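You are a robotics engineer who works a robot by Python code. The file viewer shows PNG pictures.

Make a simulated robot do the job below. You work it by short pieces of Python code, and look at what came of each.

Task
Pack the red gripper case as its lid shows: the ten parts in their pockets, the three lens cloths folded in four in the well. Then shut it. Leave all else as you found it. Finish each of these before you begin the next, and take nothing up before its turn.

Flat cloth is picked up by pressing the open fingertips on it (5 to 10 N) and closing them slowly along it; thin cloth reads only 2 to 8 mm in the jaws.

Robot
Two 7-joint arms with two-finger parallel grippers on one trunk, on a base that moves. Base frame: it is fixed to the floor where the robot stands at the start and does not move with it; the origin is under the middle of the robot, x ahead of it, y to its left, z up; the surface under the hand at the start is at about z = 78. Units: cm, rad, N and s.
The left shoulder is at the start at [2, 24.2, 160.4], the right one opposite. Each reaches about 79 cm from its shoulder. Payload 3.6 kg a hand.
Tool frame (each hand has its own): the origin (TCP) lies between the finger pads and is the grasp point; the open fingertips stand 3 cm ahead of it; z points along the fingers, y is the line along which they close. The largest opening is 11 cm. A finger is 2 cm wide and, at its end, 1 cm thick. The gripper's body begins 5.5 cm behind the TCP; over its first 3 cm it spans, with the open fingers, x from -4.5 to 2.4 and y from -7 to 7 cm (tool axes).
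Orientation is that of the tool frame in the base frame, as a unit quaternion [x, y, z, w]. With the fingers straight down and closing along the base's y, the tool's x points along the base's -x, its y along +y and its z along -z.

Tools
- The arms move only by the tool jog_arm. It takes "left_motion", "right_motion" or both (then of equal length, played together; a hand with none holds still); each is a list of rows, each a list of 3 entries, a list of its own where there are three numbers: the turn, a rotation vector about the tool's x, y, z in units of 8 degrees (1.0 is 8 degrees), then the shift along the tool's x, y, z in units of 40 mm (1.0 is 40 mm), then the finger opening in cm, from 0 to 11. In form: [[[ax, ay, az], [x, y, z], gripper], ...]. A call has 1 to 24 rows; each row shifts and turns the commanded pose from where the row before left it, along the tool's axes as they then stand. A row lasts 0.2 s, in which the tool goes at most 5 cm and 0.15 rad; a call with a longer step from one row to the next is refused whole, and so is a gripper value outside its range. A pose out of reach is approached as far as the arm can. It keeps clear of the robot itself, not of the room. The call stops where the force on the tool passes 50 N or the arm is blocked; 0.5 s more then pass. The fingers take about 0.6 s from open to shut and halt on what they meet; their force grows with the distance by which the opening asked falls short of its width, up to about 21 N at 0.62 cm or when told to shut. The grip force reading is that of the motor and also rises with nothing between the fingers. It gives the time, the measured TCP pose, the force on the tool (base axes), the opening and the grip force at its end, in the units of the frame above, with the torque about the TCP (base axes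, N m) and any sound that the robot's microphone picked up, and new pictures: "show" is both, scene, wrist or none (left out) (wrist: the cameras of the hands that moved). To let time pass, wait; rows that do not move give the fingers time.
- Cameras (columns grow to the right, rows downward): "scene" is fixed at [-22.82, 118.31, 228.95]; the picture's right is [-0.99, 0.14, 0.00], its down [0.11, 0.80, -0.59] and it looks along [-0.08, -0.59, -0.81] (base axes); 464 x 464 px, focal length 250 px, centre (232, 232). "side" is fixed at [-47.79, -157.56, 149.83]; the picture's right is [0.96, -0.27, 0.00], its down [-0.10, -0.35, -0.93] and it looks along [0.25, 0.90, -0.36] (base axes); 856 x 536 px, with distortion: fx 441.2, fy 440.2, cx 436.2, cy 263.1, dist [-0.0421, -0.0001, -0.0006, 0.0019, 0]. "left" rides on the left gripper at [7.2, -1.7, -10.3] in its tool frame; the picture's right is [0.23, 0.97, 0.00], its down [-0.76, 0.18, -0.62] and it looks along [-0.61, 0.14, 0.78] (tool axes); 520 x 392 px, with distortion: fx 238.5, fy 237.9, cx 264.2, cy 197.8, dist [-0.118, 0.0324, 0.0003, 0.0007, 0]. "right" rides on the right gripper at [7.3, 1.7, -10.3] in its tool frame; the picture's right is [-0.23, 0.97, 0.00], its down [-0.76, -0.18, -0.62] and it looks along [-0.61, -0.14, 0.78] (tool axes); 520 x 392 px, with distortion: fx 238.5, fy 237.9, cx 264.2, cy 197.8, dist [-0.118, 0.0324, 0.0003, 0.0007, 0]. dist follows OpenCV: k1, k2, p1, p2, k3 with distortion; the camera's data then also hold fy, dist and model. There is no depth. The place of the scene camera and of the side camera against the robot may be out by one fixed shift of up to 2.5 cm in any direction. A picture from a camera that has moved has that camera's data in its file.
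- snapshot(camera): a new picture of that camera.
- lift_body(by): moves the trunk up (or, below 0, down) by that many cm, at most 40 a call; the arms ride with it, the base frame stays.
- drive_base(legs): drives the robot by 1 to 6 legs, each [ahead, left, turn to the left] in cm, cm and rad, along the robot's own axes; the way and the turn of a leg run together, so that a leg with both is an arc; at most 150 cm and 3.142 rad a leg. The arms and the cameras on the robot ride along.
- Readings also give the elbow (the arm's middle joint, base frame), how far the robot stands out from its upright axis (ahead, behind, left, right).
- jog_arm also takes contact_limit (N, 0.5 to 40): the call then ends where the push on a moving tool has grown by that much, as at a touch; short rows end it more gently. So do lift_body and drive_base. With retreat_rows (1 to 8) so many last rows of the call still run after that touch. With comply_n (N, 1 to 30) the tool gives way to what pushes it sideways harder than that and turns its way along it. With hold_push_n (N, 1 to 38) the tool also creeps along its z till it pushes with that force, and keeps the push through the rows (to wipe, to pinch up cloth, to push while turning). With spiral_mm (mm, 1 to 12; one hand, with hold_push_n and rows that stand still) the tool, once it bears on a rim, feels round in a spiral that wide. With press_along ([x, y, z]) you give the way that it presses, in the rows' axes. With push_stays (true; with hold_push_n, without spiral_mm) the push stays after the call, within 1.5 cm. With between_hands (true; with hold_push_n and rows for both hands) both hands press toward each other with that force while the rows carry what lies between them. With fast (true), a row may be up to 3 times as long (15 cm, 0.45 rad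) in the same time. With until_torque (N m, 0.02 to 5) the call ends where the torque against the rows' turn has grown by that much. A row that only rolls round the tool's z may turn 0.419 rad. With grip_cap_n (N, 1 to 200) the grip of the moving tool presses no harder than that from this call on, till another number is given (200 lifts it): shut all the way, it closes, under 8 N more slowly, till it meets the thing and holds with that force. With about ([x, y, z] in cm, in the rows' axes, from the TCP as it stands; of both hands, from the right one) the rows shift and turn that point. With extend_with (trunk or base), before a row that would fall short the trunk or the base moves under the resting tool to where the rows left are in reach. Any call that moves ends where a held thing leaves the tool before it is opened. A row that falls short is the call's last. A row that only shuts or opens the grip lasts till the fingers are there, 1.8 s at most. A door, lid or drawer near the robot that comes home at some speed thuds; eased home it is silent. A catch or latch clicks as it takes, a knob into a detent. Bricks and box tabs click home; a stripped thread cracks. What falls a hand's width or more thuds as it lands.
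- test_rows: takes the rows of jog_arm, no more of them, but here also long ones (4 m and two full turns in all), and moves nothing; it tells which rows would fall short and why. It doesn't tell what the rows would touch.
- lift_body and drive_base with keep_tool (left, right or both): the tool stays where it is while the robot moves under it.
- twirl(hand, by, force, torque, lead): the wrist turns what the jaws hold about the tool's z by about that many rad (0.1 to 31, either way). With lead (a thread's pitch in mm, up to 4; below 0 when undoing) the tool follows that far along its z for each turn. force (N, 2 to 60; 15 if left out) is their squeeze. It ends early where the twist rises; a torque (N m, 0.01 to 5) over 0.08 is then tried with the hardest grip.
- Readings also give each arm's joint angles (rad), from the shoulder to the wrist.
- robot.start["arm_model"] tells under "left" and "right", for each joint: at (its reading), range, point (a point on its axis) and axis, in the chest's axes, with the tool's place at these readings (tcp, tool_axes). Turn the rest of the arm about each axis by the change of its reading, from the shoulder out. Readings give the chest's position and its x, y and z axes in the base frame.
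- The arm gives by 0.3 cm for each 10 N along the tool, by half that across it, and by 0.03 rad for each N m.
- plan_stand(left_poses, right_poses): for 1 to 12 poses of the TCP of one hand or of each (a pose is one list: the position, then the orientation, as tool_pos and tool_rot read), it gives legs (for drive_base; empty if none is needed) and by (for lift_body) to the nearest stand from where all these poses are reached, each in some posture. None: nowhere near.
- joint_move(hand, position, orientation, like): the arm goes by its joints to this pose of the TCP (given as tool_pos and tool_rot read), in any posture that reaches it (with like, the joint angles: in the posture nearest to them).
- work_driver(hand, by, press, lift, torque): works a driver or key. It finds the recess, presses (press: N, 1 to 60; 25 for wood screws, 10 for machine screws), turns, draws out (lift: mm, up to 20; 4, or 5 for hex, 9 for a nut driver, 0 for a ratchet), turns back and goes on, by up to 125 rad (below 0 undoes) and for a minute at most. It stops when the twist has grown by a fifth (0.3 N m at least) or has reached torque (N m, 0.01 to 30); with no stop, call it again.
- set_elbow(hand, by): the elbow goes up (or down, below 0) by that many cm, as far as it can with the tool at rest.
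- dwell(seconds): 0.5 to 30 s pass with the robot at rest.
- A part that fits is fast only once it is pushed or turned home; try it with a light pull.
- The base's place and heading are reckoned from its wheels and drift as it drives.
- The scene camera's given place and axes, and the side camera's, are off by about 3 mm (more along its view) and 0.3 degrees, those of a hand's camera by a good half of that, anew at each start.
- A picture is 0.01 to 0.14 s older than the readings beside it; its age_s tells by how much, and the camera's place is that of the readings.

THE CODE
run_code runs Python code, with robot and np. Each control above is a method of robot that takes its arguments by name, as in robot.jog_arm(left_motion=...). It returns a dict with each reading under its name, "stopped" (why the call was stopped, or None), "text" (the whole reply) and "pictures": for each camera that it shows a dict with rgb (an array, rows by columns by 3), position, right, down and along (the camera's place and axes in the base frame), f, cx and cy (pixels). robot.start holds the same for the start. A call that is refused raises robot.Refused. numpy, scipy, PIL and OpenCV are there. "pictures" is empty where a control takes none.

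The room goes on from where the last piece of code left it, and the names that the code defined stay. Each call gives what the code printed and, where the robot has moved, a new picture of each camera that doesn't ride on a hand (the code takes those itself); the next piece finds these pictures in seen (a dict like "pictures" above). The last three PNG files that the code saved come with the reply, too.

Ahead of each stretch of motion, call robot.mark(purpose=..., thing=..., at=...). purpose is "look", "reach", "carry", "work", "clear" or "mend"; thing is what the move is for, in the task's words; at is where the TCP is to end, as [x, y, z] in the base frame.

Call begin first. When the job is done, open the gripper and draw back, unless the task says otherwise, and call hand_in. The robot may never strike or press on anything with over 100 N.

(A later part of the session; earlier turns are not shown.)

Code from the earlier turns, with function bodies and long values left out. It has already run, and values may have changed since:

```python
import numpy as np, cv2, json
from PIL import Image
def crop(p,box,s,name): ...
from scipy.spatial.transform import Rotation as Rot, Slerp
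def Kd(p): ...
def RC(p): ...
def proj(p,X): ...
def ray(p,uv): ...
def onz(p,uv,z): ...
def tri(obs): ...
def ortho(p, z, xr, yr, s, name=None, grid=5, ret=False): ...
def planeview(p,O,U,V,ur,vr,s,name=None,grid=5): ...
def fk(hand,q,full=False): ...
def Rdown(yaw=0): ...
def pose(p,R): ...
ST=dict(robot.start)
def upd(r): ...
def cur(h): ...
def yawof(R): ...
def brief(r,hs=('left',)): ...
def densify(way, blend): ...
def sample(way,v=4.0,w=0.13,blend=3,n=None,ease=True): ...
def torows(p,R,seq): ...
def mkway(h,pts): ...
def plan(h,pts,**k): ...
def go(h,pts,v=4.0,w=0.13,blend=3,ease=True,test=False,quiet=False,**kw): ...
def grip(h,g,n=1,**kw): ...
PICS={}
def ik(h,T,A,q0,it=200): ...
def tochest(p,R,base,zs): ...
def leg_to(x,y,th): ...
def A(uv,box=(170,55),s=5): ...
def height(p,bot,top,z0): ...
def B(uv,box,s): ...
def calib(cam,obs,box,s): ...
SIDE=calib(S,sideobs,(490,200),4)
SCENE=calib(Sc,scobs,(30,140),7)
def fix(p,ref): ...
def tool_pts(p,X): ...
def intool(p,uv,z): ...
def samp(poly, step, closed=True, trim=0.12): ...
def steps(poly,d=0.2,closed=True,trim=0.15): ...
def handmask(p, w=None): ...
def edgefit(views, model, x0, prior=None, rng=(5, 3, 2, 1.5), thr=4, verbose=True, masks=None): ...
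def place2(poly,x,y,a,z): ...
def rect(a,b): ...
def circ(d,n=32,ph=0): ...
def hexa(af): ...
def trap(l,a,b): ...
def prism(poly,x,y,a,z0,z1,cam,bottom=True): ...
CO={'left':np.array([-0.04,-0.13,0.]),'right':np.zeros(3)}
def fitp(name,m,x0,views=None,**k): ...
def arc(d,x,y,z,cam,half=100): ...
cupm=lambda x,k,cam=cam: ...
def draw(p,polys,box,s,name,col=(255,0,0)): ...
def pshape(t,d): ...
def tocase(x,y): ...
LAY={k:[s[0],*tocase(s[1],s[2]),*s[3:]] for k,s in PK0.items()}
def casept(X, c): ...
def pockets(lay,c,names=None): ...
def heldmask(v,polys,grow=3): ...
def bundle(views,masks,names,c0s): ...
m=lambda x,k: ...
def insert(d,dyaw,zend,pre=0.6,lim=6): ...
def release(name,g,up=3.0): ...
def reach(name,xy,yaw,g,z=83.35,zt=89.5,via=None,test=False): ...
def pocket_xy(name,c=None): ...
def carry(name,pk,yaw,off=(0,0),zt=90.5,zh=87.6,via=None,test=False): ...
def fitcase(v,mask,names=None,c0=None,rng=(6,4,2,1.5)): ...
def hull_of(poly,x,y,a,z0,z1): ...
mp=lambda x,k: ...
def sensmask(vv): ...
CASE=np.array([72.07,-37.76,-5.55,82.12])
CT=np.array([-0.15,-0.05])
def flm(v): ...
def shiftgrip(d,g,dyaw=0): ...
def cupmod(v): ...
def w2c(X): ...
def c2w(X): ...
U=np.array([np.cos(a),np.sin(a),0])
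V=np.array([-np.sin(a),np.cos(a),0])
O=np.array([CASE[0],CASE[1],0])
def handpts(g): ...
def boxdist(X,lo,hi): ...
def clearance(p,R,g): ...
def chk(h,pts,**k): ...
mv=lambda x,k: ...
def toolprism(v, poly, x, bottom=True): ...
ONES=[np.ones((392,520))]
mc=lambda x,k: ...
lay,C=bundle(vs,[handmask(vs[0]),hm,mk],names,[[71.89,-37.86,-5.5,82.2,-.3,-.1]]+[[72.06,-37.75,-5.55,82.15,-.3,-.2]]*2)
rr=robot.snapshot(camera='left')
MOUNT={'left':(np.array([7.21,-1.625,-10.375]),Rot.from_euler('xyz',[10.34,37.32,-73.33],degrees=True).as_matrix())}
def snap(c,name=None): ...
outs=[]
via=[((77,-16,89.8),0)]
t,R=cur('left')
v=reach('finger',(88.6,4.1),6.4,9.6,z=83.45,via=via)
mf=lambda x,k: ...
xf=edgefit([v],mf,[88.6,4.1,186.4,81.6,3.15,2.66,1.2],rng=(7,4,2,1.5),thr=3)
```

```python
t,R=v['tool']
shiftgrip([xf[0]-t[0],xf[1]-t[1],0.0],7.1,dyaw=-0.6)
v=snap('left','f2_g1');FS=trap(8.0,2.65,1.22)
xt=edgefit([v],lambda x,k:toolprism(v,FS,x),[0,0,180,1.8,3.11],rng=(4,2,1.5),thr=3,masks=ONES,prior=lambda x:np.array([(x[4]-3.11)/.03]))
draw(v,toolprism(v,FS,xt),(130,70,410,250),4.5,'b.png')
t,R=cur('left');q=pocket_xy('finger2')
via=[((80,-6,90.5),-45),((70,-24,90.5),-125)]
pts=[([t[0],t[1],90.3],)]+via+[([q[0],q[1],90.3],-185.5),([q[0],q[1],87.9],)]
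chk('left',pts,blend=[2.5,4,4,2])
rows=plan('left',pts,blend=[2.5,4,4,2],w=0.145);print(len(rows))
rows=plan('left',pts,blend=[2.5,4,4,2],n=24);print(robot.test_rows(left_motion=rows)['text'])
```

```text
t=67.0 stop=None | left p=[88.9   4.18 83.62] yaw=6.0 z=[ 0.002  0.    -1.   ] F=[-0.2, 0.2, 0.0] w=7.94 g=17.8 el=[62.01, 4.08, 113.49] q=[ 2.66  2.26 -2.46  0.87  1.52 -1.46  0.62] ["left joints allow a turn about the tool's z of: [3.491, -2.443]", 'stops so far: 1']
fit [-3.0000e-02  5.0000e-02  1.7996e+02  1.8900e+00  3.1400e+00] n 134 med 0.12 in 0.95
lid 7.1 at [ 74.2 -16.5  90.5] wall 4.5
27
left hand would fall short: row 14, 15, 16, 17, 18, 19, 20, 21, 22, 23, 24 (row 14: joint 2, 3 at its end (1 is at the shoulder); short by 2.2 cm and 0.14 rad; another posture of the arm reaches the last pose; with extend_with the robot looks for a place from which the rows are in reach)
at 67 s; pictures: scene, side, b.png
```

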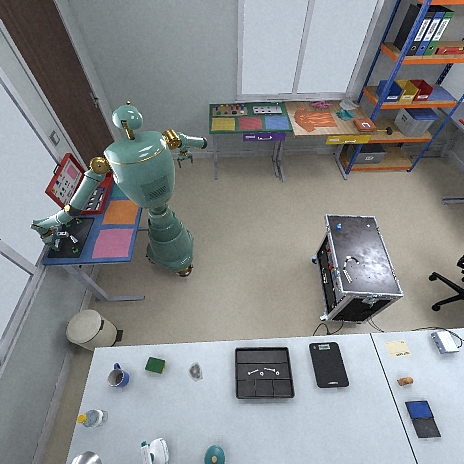

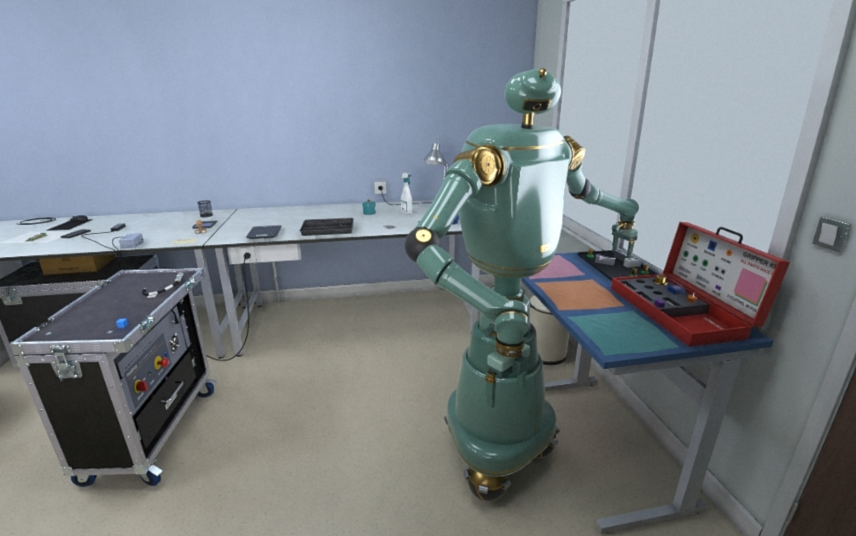

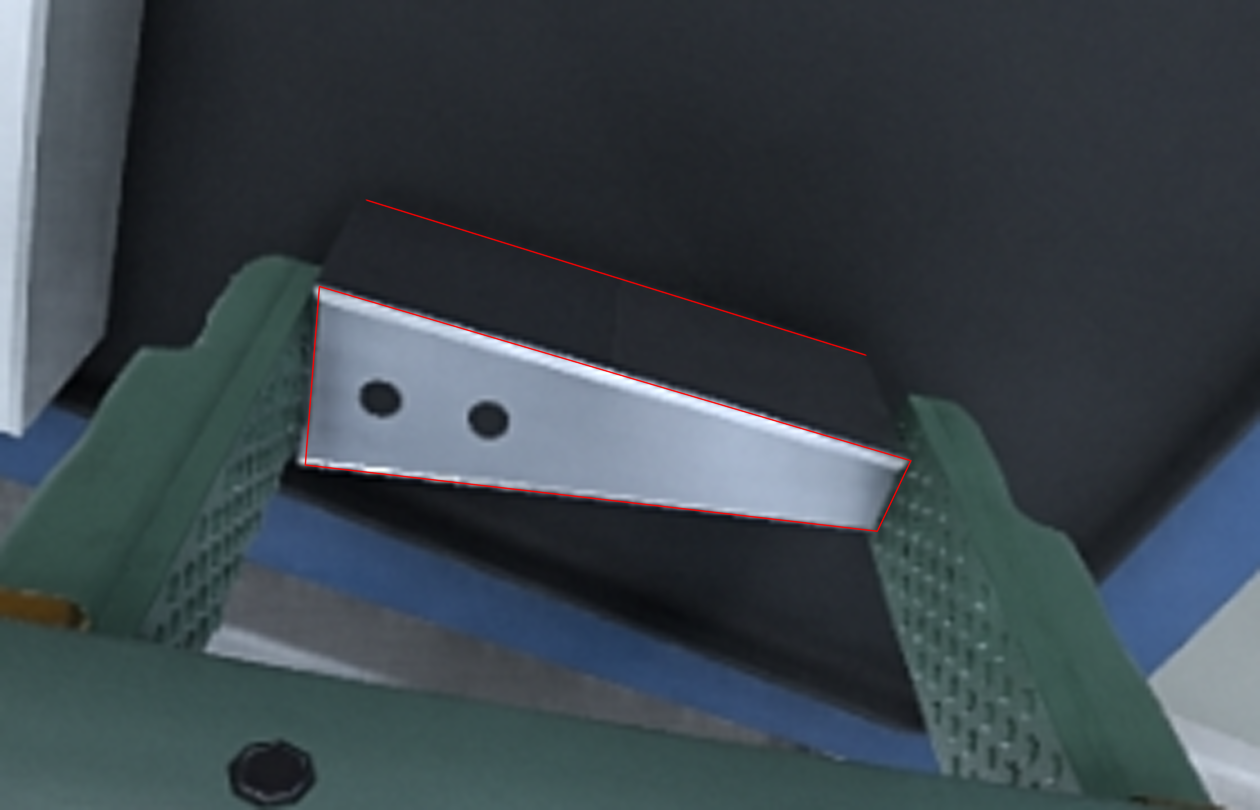

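```python
t,R=cur('left');q=pocket_xy('finger2')
def tst(pts,n=24,blend=3):
    rows=plan('left',pts,blend=blend,n=n);return robot.test_rows(left_motion=rows)['text'][:170]
end=[([q[0],q[1],90.3],-185.5),([q[0],q[1],87.9],)]
for z in(90.3,94):
  for via in([((77,-16,z),0),((70,-30,z),-90)],[((76,4,z),-30),((68,-12,z),-90)],[((82,-10,z),-60),((76,-26,z),-120)],[((72,8,z),-60),((62,-10,z),-120)]):
    print(z,via,tst([([t[0],t[1],z],)]+via+end))
# joint-space view
def chestT():
    return np.array(ST['chest position']),np.array(ST['chest axes']).T
def fkw(h,qq):
    c,Rc=chestT();T,A_,pts,_=fk(h,qq,True);return c+Rc@T,Rc@A_,c+pts@Rc.T
def ikw(h,p,R,q0,**k):
    c,Rc=chestT();return ik(h,Rc.T@(np.array(p,float)-c),Rc.T@R,q0,**k)
q0=np.array(ST['left_joint angles']);print(fkw('left',q0)[0],t)
```

```text
90.3 [((77, -16, 90.3), 0), ((70, -30, 90.3), -90)] every row is in reach
90.3 [((76, 4, 90.3), -30), ((68, -12, 90.3), -90)] every row is in reach
90.3 [((82, -10, 90.3), -60), ((76, -26, 90.3), -120)] left hand would fall short: row 13, 14, 15, 16, 17, 18, 19, 20, 21, 22, 23, 24 (row 13: joint 2, 3 at its end (1 is at the shoulder); short by 0.3 cm and 0.017 rad; anoth
90.3 [((72, 8, 90.3), -60), ((62, -10, 90.3), -120)] every row is in reach
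94 [((77, -16, 94), 0), ((70, -30, 94), -90)] every row is in reach
94 [((76, 4, 94), -30), ((68, -12, 94), -90)] every row is in reach
94 [((82, -10, 94), -60), ((76, -26, 94), -120)] every row is in reach
94 [((72, 8, 94), -60), ((62, -10, 94), -120)] every row is in reach
[88.91525727  4.21658899 83.63752689] [88.9   4.18 83.62]
at 67 s; pictures: scene, side
```

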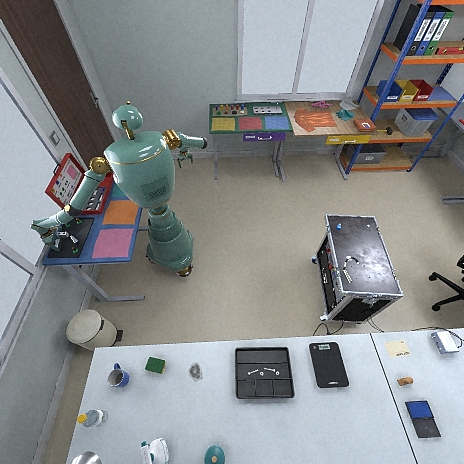

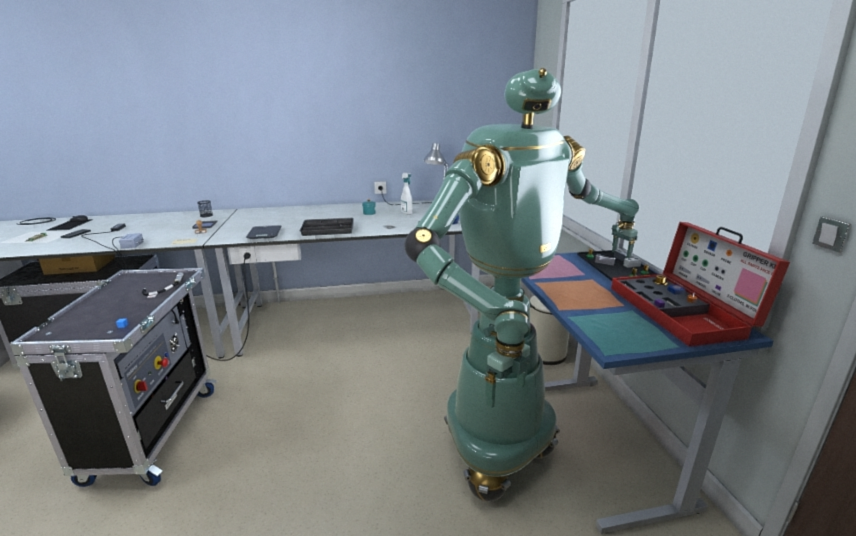

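```python
pts=[([t[0],t[1],90.8],),((77,1,91),-40),((69,-14,91),-100),([q[0],q[1],90.5],-185.5),([q[0],q[1],88.0],)]
bl=[2.5,5,5,2]
chk('left',pts,blend=bl);print(tst(pts,blend=bl))
rows=plan('left',pts,blend=bl,w=0.145);print(len(rows))
tt=robot.test_rows(left_motion=rows[:24])['text'];print(tt)
if tt.startswith('every') and tst(pts,blend=bl).startswith('every'):
    robot.mark(purpose='carry',thing='finger',at=[q[0],q[1],85.7])
    go('left',pts,blend=bl,w=0.145)
    v=snap('left','f2_h')
    draw(v,toolprism(v,FS,xt)+pockets(LAY,np.r_[CASE,CT]),(0,0,520,260),2.7,'a.png')
```

```text
lid 9.5 at [ 66.6 -31.4  90.7] wall 4.5
every row is in reach
27
every row is in reach
t=73.2 stop=None | left p=[ 65.46 -39.13  87.82] yaw=174.7 z=[-0.002  0.    -1.   ] F=[0.0, -0.5, -0.8] w=7.94 g=18.3 el=[73.3, -17.81, 124.9] q=[ 1.4   1.05 -2.08  1.83  1.52 -1.09 -0.9 ] ["left joints allow a turn about the tool's z of: [2.094, -3.84]", 'stops so far: 1']
at 73 s; pictures: scene, side, a.png
```

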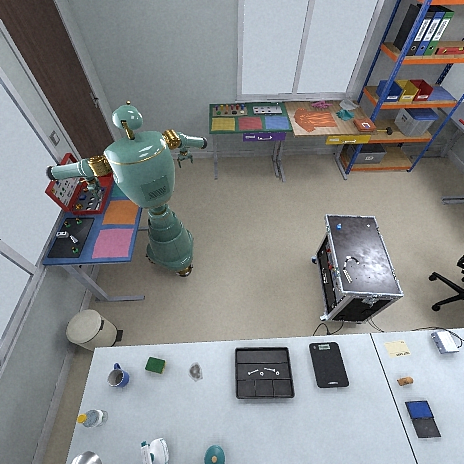

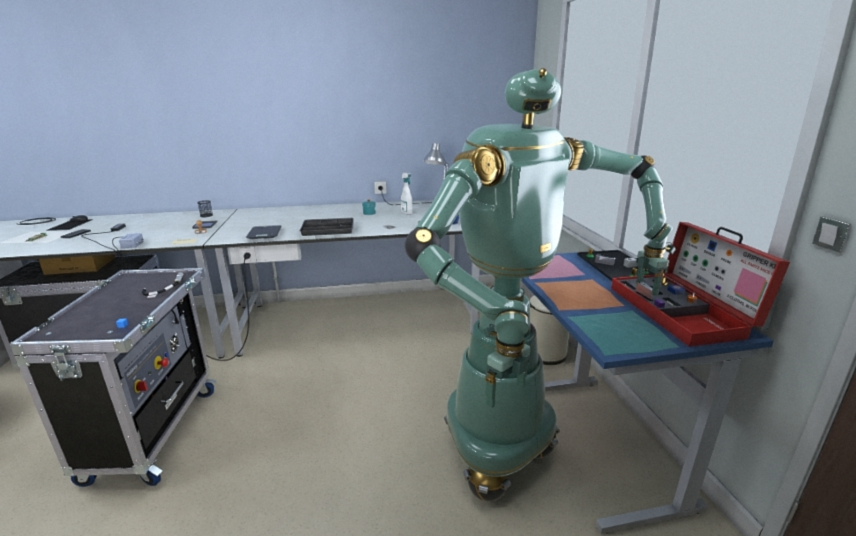

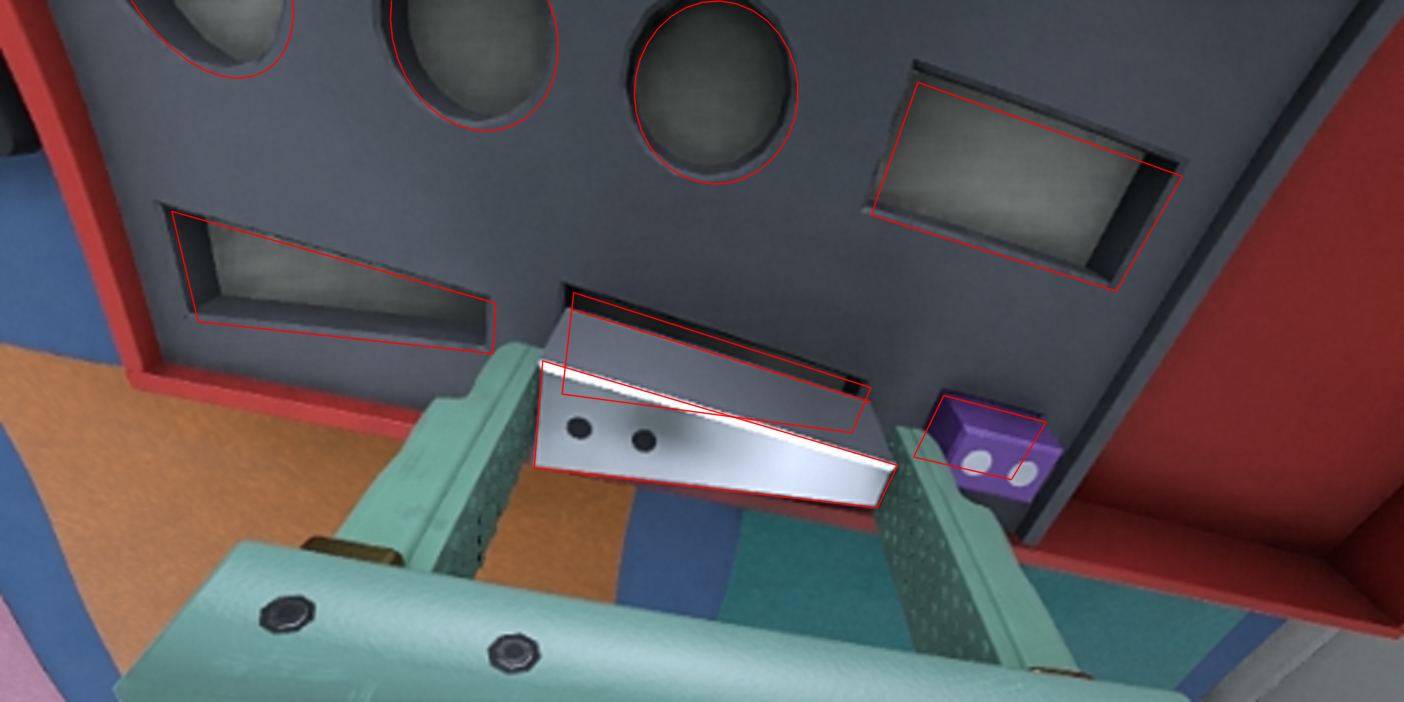

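```python
xt=edgefit([v],lambda x,k:toolprism(v,FS,x),xt,rng=(3,2,1.5),thr=3,masks=ONES,prior=lambda x:np.array([(x[4]-3.11)/.03]))
mk=heldmask(v,[tool_pts(v,hull_of(FS,xt[0],xt[1],xt[2],xt[3],xt[3]+xt[4]))],2)
names=['cup1','cup2','cup3','camera','finger1','finger2']
c=fitcase(v,mk,names,c0=np.r_[CASE+[.25,.15,0,0],CT],rng=(4,2,1.5))
def partworld(v,xt):
    t,R=v['tool'];b=tool_pts(v,[(xt[0],xt[1],xt[3]+xt[4])])[0];d=R@np.array([-np.sin(np.radians(xt[2])),np.cos(np.radians(xt[2])),0])
    return b,np.degrees(np.arctan2(-d[0],d[1]))
b,ang=partworld(v,xt);print(b,ang,pocket_xy('finger2',c),c[2])
draw(v,toolprism(v,FS,xt)+pockets(LAY,c),(40,0,460,200),3.3,'a.png')
draw(v,toolprism(v,FS,xt)+pockets(LAY,c),(190,95,340,195),9,'b.png');crop(v,(190,95,340,195),9,'c.png')
```

```text
fit [-7.0000e-02  3.0000e-02  1.8007e+02  2.0100e+00  3.1700e+00] n 139 med 0.09 in 0.99
fit [ 7.226e+01 -3.757e+01 -5.610e+00  8.211e+01  5.000e-02 -5.100e-01] n 288 med 0.2 in 0.96
[ 65.4524571  -38.96770041  82.65641272] -5.356301269955704 [ 65.71277387 -38.79349415  82.05012458] -5.61089654012845
at 73 s; pictures: a.png, b.png, c.png
```

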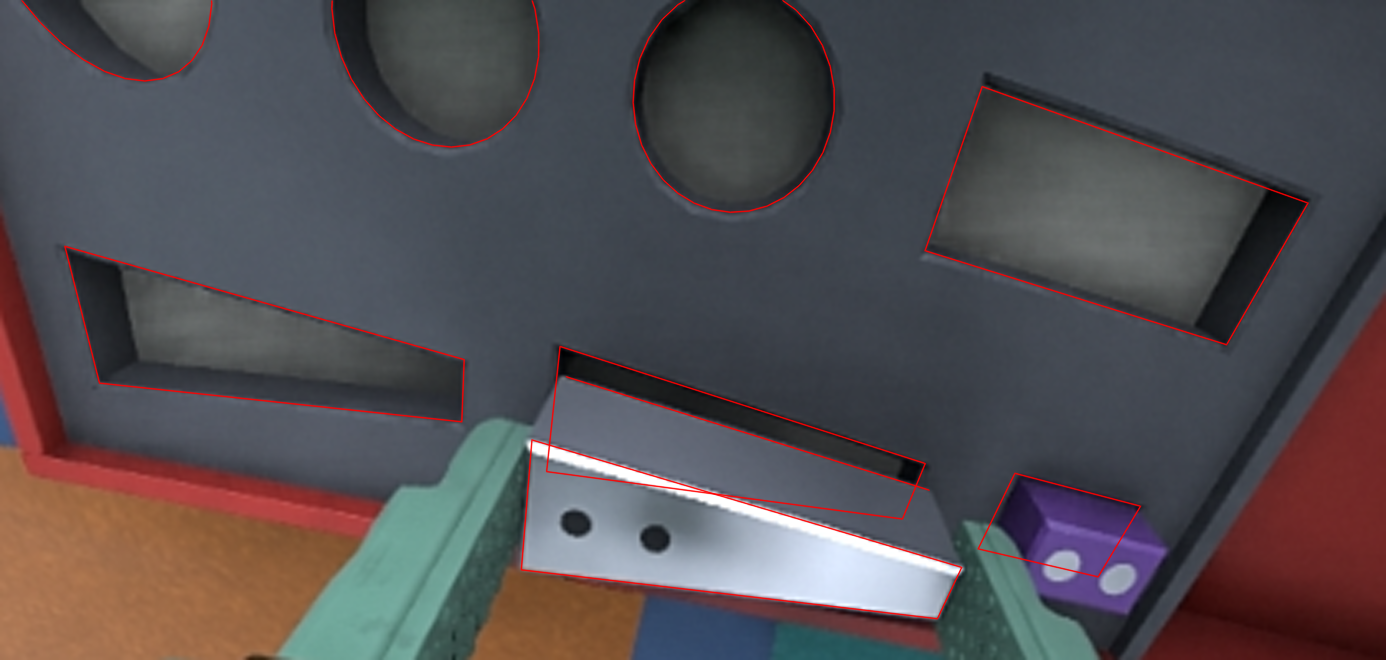

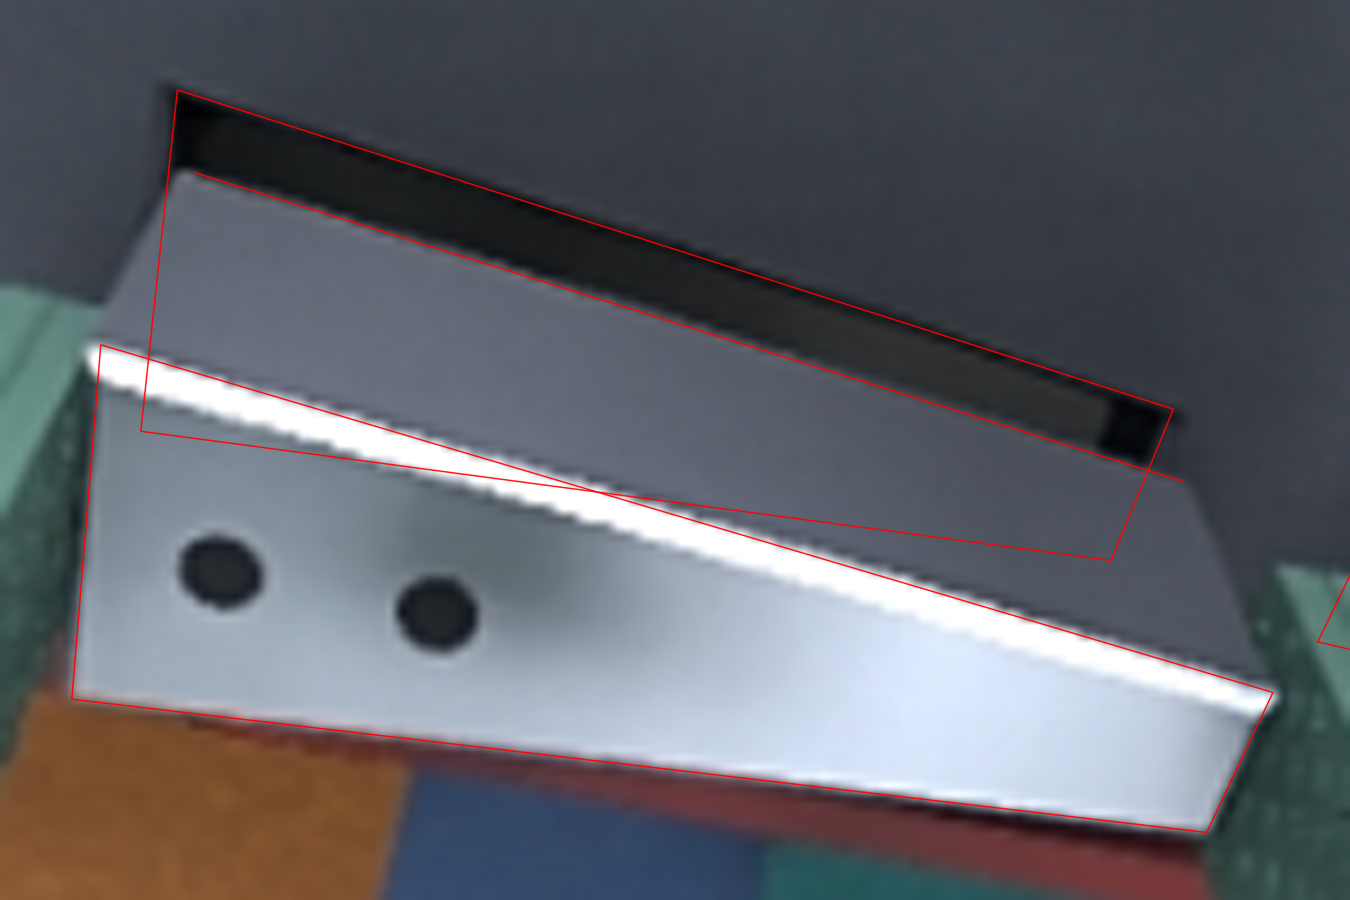

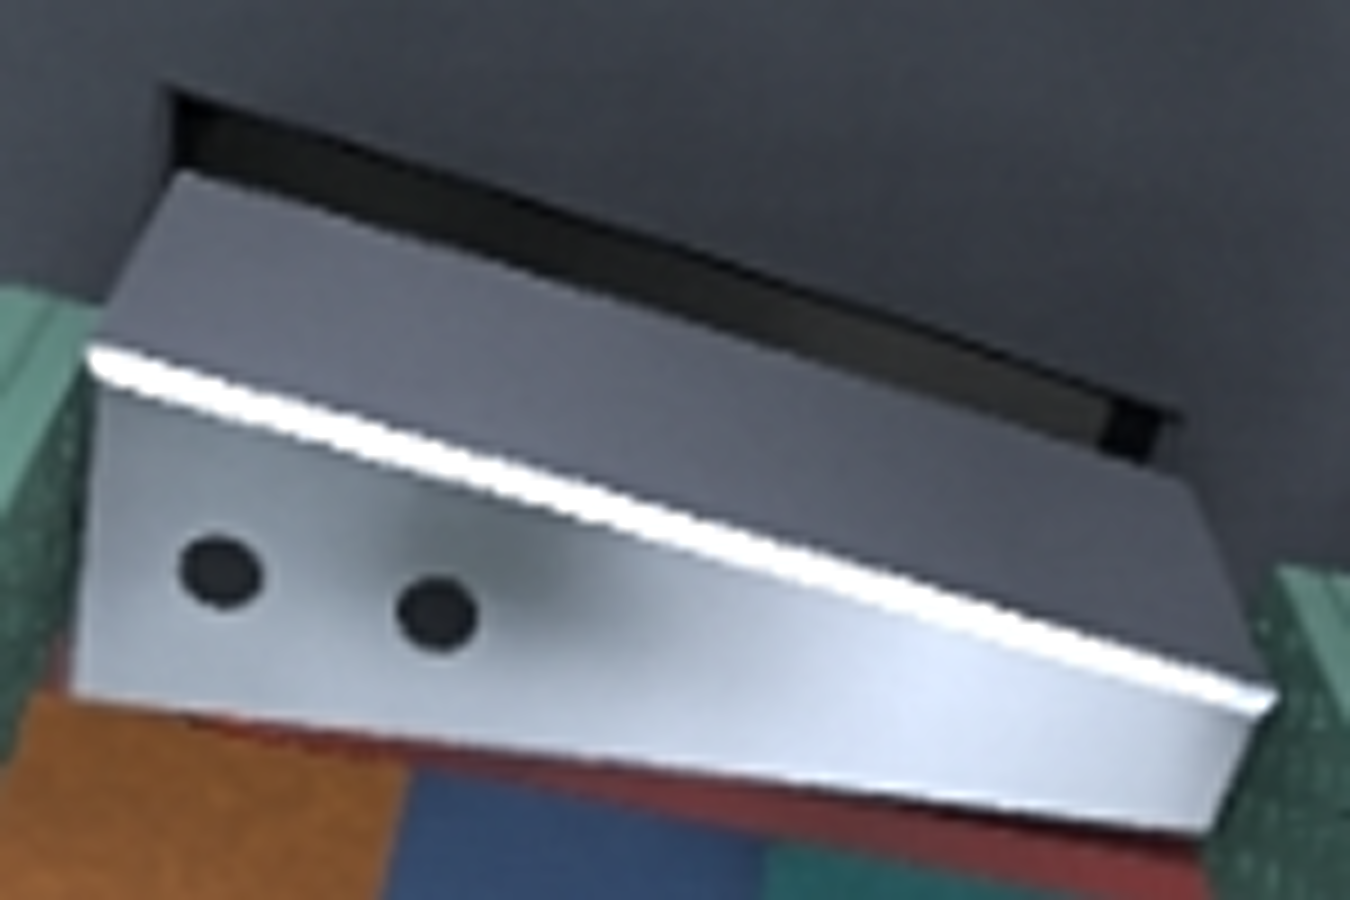

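```python
r=insert((0.2,0.15),-0.25,85.4,pre=0.2)
v=snap('left','f2_in');crop(v,(100,30,440,250),4,'a.png')
```

```text
t=75.2 stop=stopped in row 6 (left hand): the force on the tool changed by as much as was asked; the commanded pose now lies on the row's line, as far along as the tool got | left p=[ 65.66 -38.91  85.66] yaw=174.3 z=[-0.004  0.    -1.   ] F=[-0.5, -0.1, -1.0] w=7.94 g=17.5 el=[72.9, -18.4, 123.81] q=[ 1.35  1.02 -2.08  1.77  1.48 -1.03 -0.93] ["left joints allow a turn about the tool's z of: [2.094, -3.84]", 'stops so far: 1', "stopped in row 6 (left hand): the force on the tool changed by as much as was asked; the commanded pose now lies on the row's line, as far along as the tool got"]
at 75 s; pictures: scene, side, a.png
```

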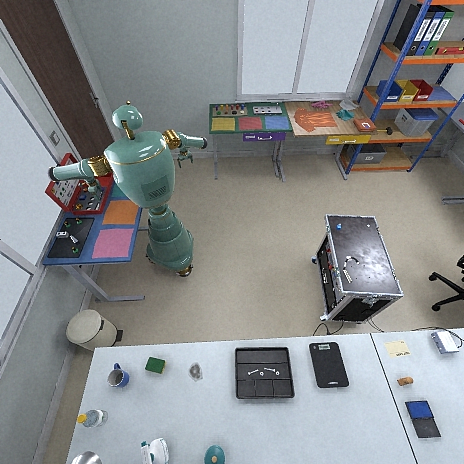

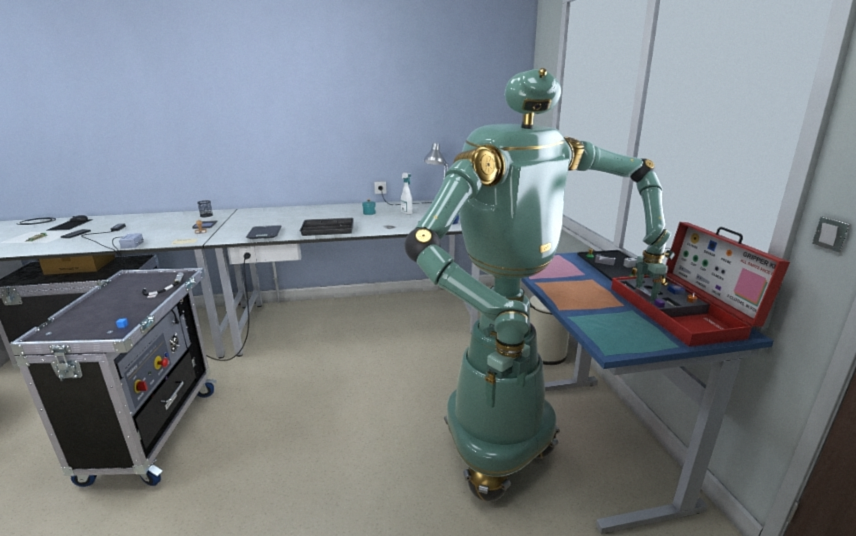

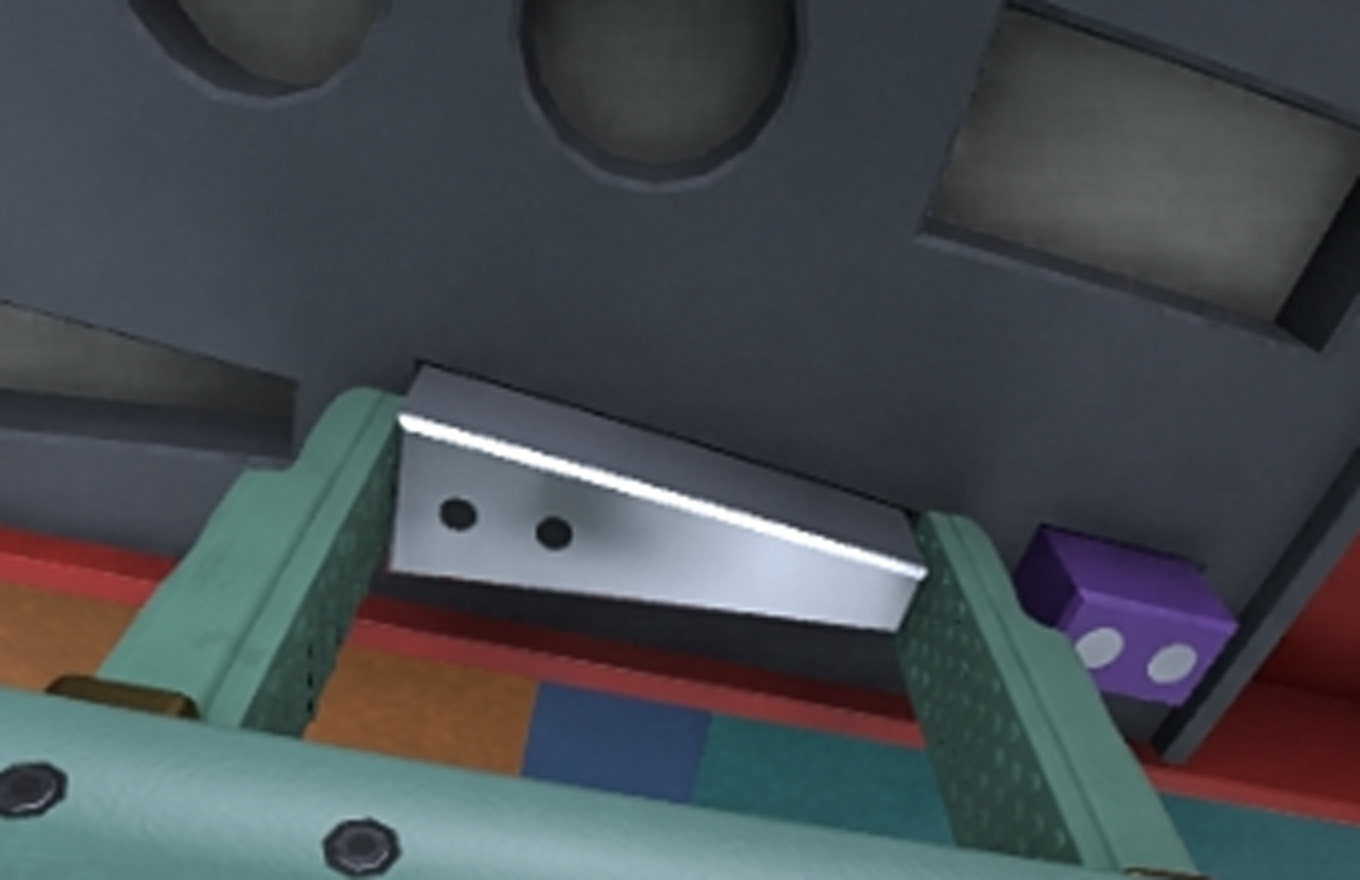

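```python
v=release('finger',8.7,up=2.8);crop(v,(100,30,440,250),3,'a.png')
via=[((76,-18,89.8),-135)]
t,R=cur('left')
chk('left',[([t[0]+1,t[1]+1.7,89.8],)]+via+[((87.9,-4.75,89.5),-91.4,8.2),((87.9,-4.75,83.45),)])
reach('camera',(87.9,-4.75),-91.4,8.2,z=83.45,via=via,test=True)
```

```text
t=76.6 stop=None | left p=[ 65.67 -38.88  88.42] yaw=174.3 z=[-0.004  0.002 -1.   ] F=[0.0, -0.3, -0.2] w=8.74 g=0.0 el=[73.4, -17.21, 125.1] q=[ 1.41  1.07 -2.07  1.84  1.53 -1.11 -0.91] ["left joints allow a turn about the tool's z of: [2.094, -3.84]", 'stops so far: 1']
lid 4.2 at [ 72.5 -25.3  89.8] wall 2.9
17 rows: every row is in reach
at 77 s; pictures: scene, side, a.png
```

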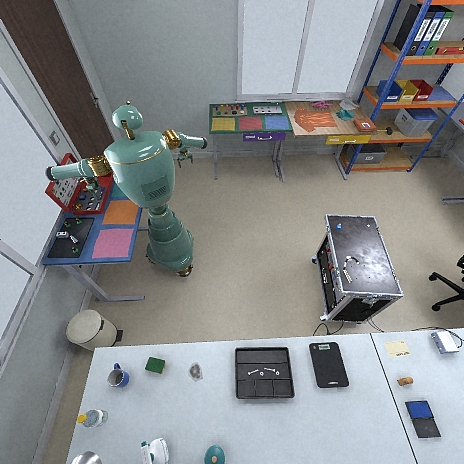

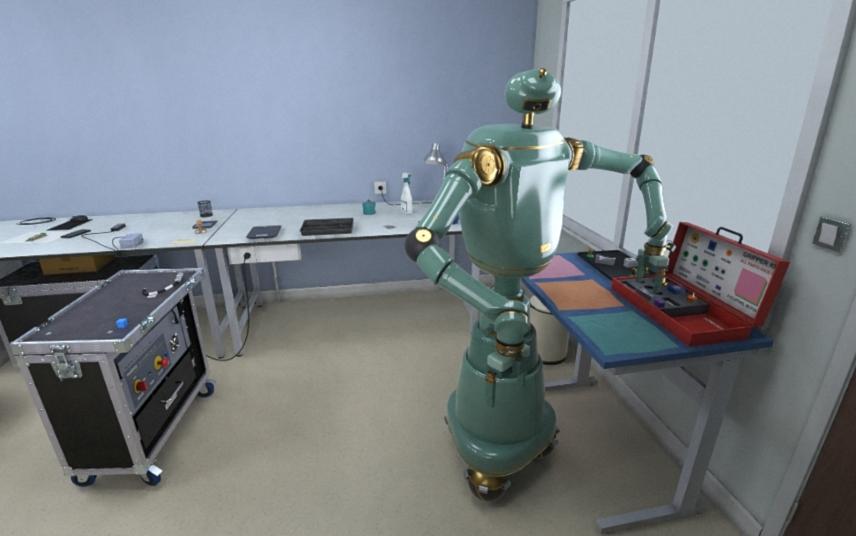

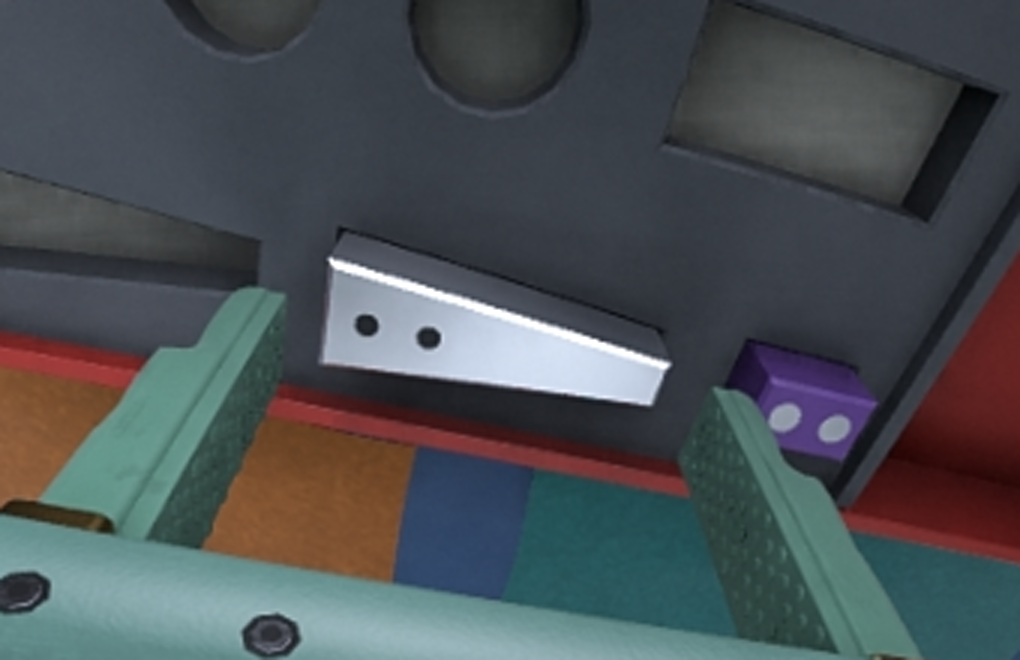

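```python
v=reach('camera',(87.9,-4.75),-91.4,8.2,z=83.45,via=via)
CS=rect(2.8,6.6)
xt=edgefit([v],lambda x,k:toolprism(v,CS,x),[0,0,0,1.8,3.15],rng=(7,4,2,1.5),thr=3,masks=ONES,prior=lambda x:np.array([(x[4]-3.15)/.1]))
draw(v,toolprism(v,CS,xt),(130,70,410,250),4.5,'b.png')
```

```text
t=81.0 stop=None | left p=[87.95 -4.87 83.5 ] yaw=-91.6 z=[ 0.003 -0.    -1.   ] F=[-0.3, -0.1, 0.0] w=8.13 g=0.0 el=[71.69, -2.8, 126.5] q=[ 1.15  1.5  -2.33  1.13  2.58 -0.6  -1.2 ] ["left joints allow a turn about the tool's z of: [1.745, -4.189]", 'stops so far: 1']
fit [ 0.11 -0.08 -0.39  1.85  3.17] n 121 med 0.15 in 0.98
at 81 s; pictures: scene, side, b.png
```

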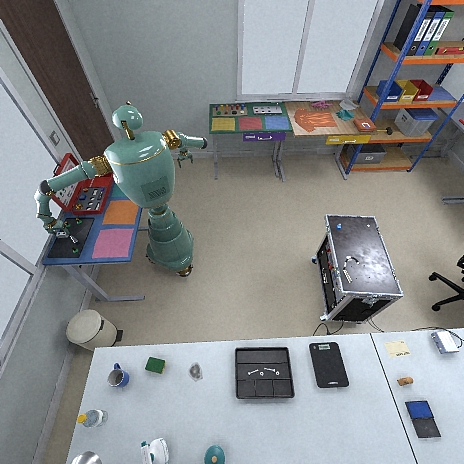

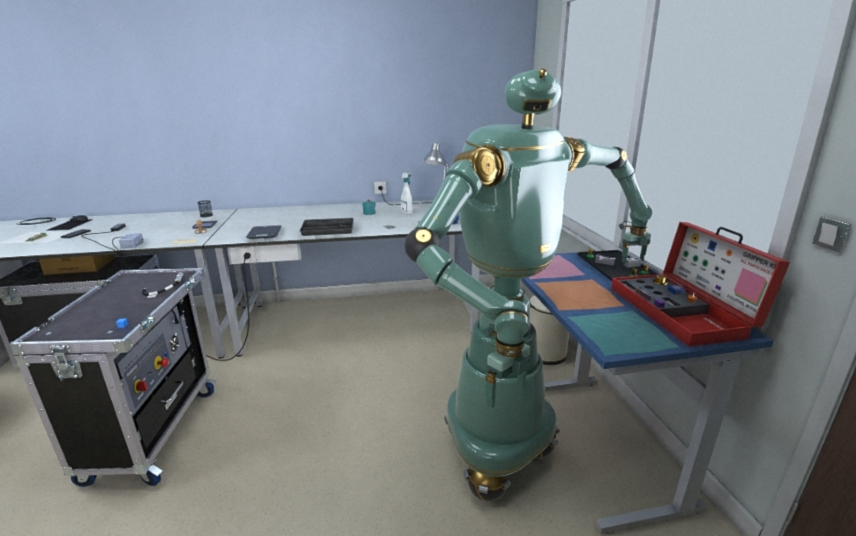

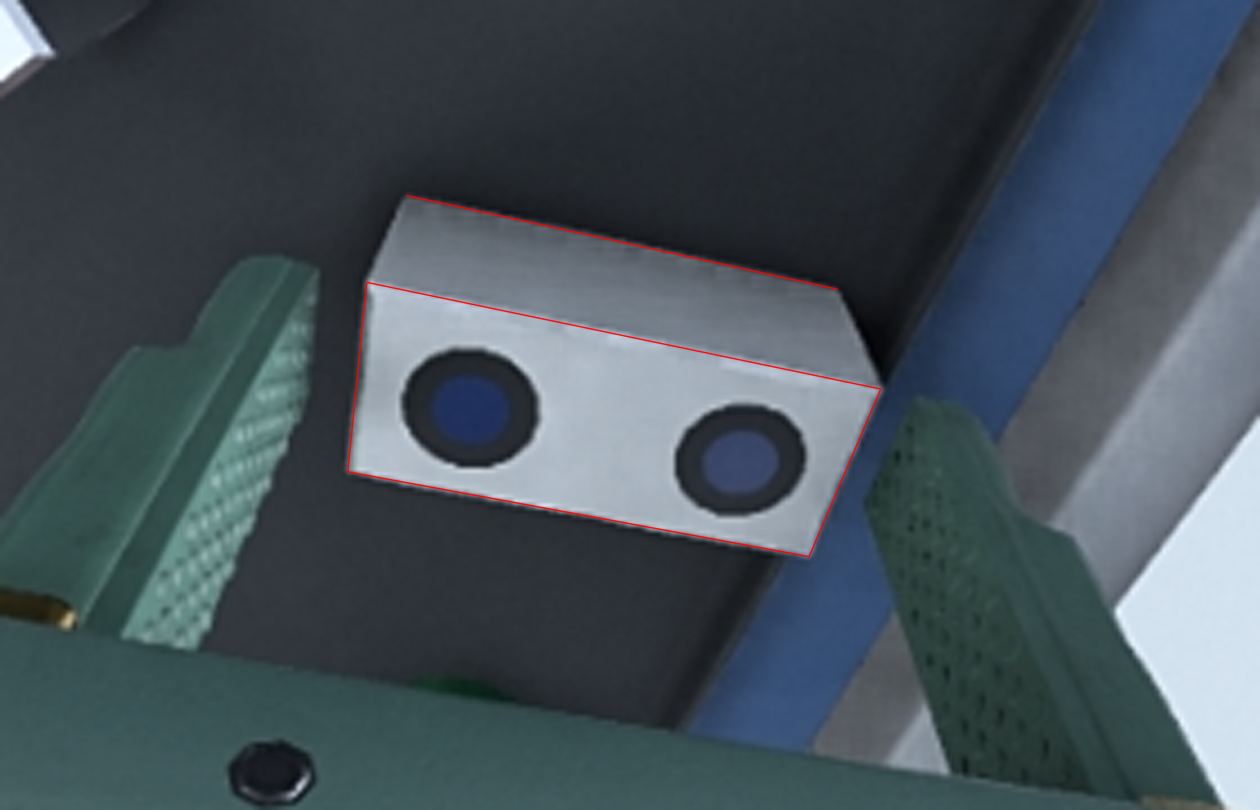

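```python
r=grip('left',5.7)
v=snap('left','cam_g1')
xt=edgefit([v],lambda x,k:toolprism(v,CS,x),[.11,0,0,1.85,3.17],rng=(3,2,1.5),thr=3,masks=ONES,prior=lambda x:np.array([(x[4]-3.17)/.03]))
t,R=cur('left');q=pocket_xy('camera');via=[((77,-16,90.8),-65)]
pts=[([t[0],t[1],90.8],)]+via+[([q[0],q[1],90.8],-5.5),([q[0],q[1],88],)]
chk('left',pts,blend=[2.5,4,2]);tt=tst(pts,n=None,blend=[2.5,4,2]);print(tt)
if tt.startswith('every'):
    v=carry('camera','camera',-5.5,xt[:2],zt=90.8,zh=88,via=via)
    xt2=edgefit([v],lambda x,k:toolprism(v,CS,x),xt,rng=(3,2,1.5),thr=3,masks=ONES,prior=lambda x:np.array([(x[4]-3.17)/.03,(x[3]-xt[3])/.02]))
    mk=heldmask(v,[tool_pts(v,hull_of(CS,xt[0],xt[1],xt[2],xt[3],xt[3]+xt[4]))],2)
    c=fitcase(v,mk,['cup1','cup2','cup3','camera','finger1'],rng=(5,3,2,1.5))
    b,ang=partworld(v,xt2);print(b,ang,pocket_xy('camera',c),c[2])
    draw(v,toolprism(v,CS,xt2)+pockets(LAY,c),(100,0,520,260),3.3,'a.png')
    draw(v,toolprism(v,CS,xt2)+pockets(LAY,c),(190,95,340,195),9,'b.png');crop(v,(190,95,340,195),9,'c.png')
```

```text
t=81.6 stop=None | left p=[87.86 -4.85 83.47] yaw=-91.5 z=[ 0.003 -0.    -1.   ] F=[0.1, 0.1, 0.2] w=6.54 g=18.0 el=[71.69, -2.8, 126.5] q=[ 1.16  1.5  -2.33  1.13  2.57 -0.6  -1.2 ] ["left joints allow a turn about the tool's z of: [1.745, -4.189]", 'stops so far: 1']
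fit [ 0.09  0.01 -0.32  1.87  3.18] n 125 med 0.23 in 0.85
lid 4.0 at [ 75.  -26.1  90.8] wall 3.0
every row is in reach
t=85.3 stop=None | left p=[ 71.4  -45.51  88.04] yaw=-5.6 z=[-0.    -0.006 -1.   ] F=[0.0, -0.4, -0.9] w=6.54 g=18.6 el=[71.89, -20.0, 120.99] q=[ 1.17  0.94 -1.66  1.46  1.69 -1.28  1.96] ["left joints allow a turn about the tool's z of: [4.887, -1.047]", 'stops so far: 1']
fit [-0.11  0.04  0.1   2.28  3.52] n 111 med 0.21 in 0.88
fit [ 7.202e+01 -3.776e+01 -5.650e+00  8.203e+01 -7.000e-02 -4.000e-02] n 179 med 0.23 in 0.97
[ 71.50504788 -45.49335793  82.24190842] -5.678267249569685 [ 71.20327278 -45.44954858  82.04415959] -5.653104339909814
at 85 s; pictures: scene, side, a.png, b.png, c.png
```

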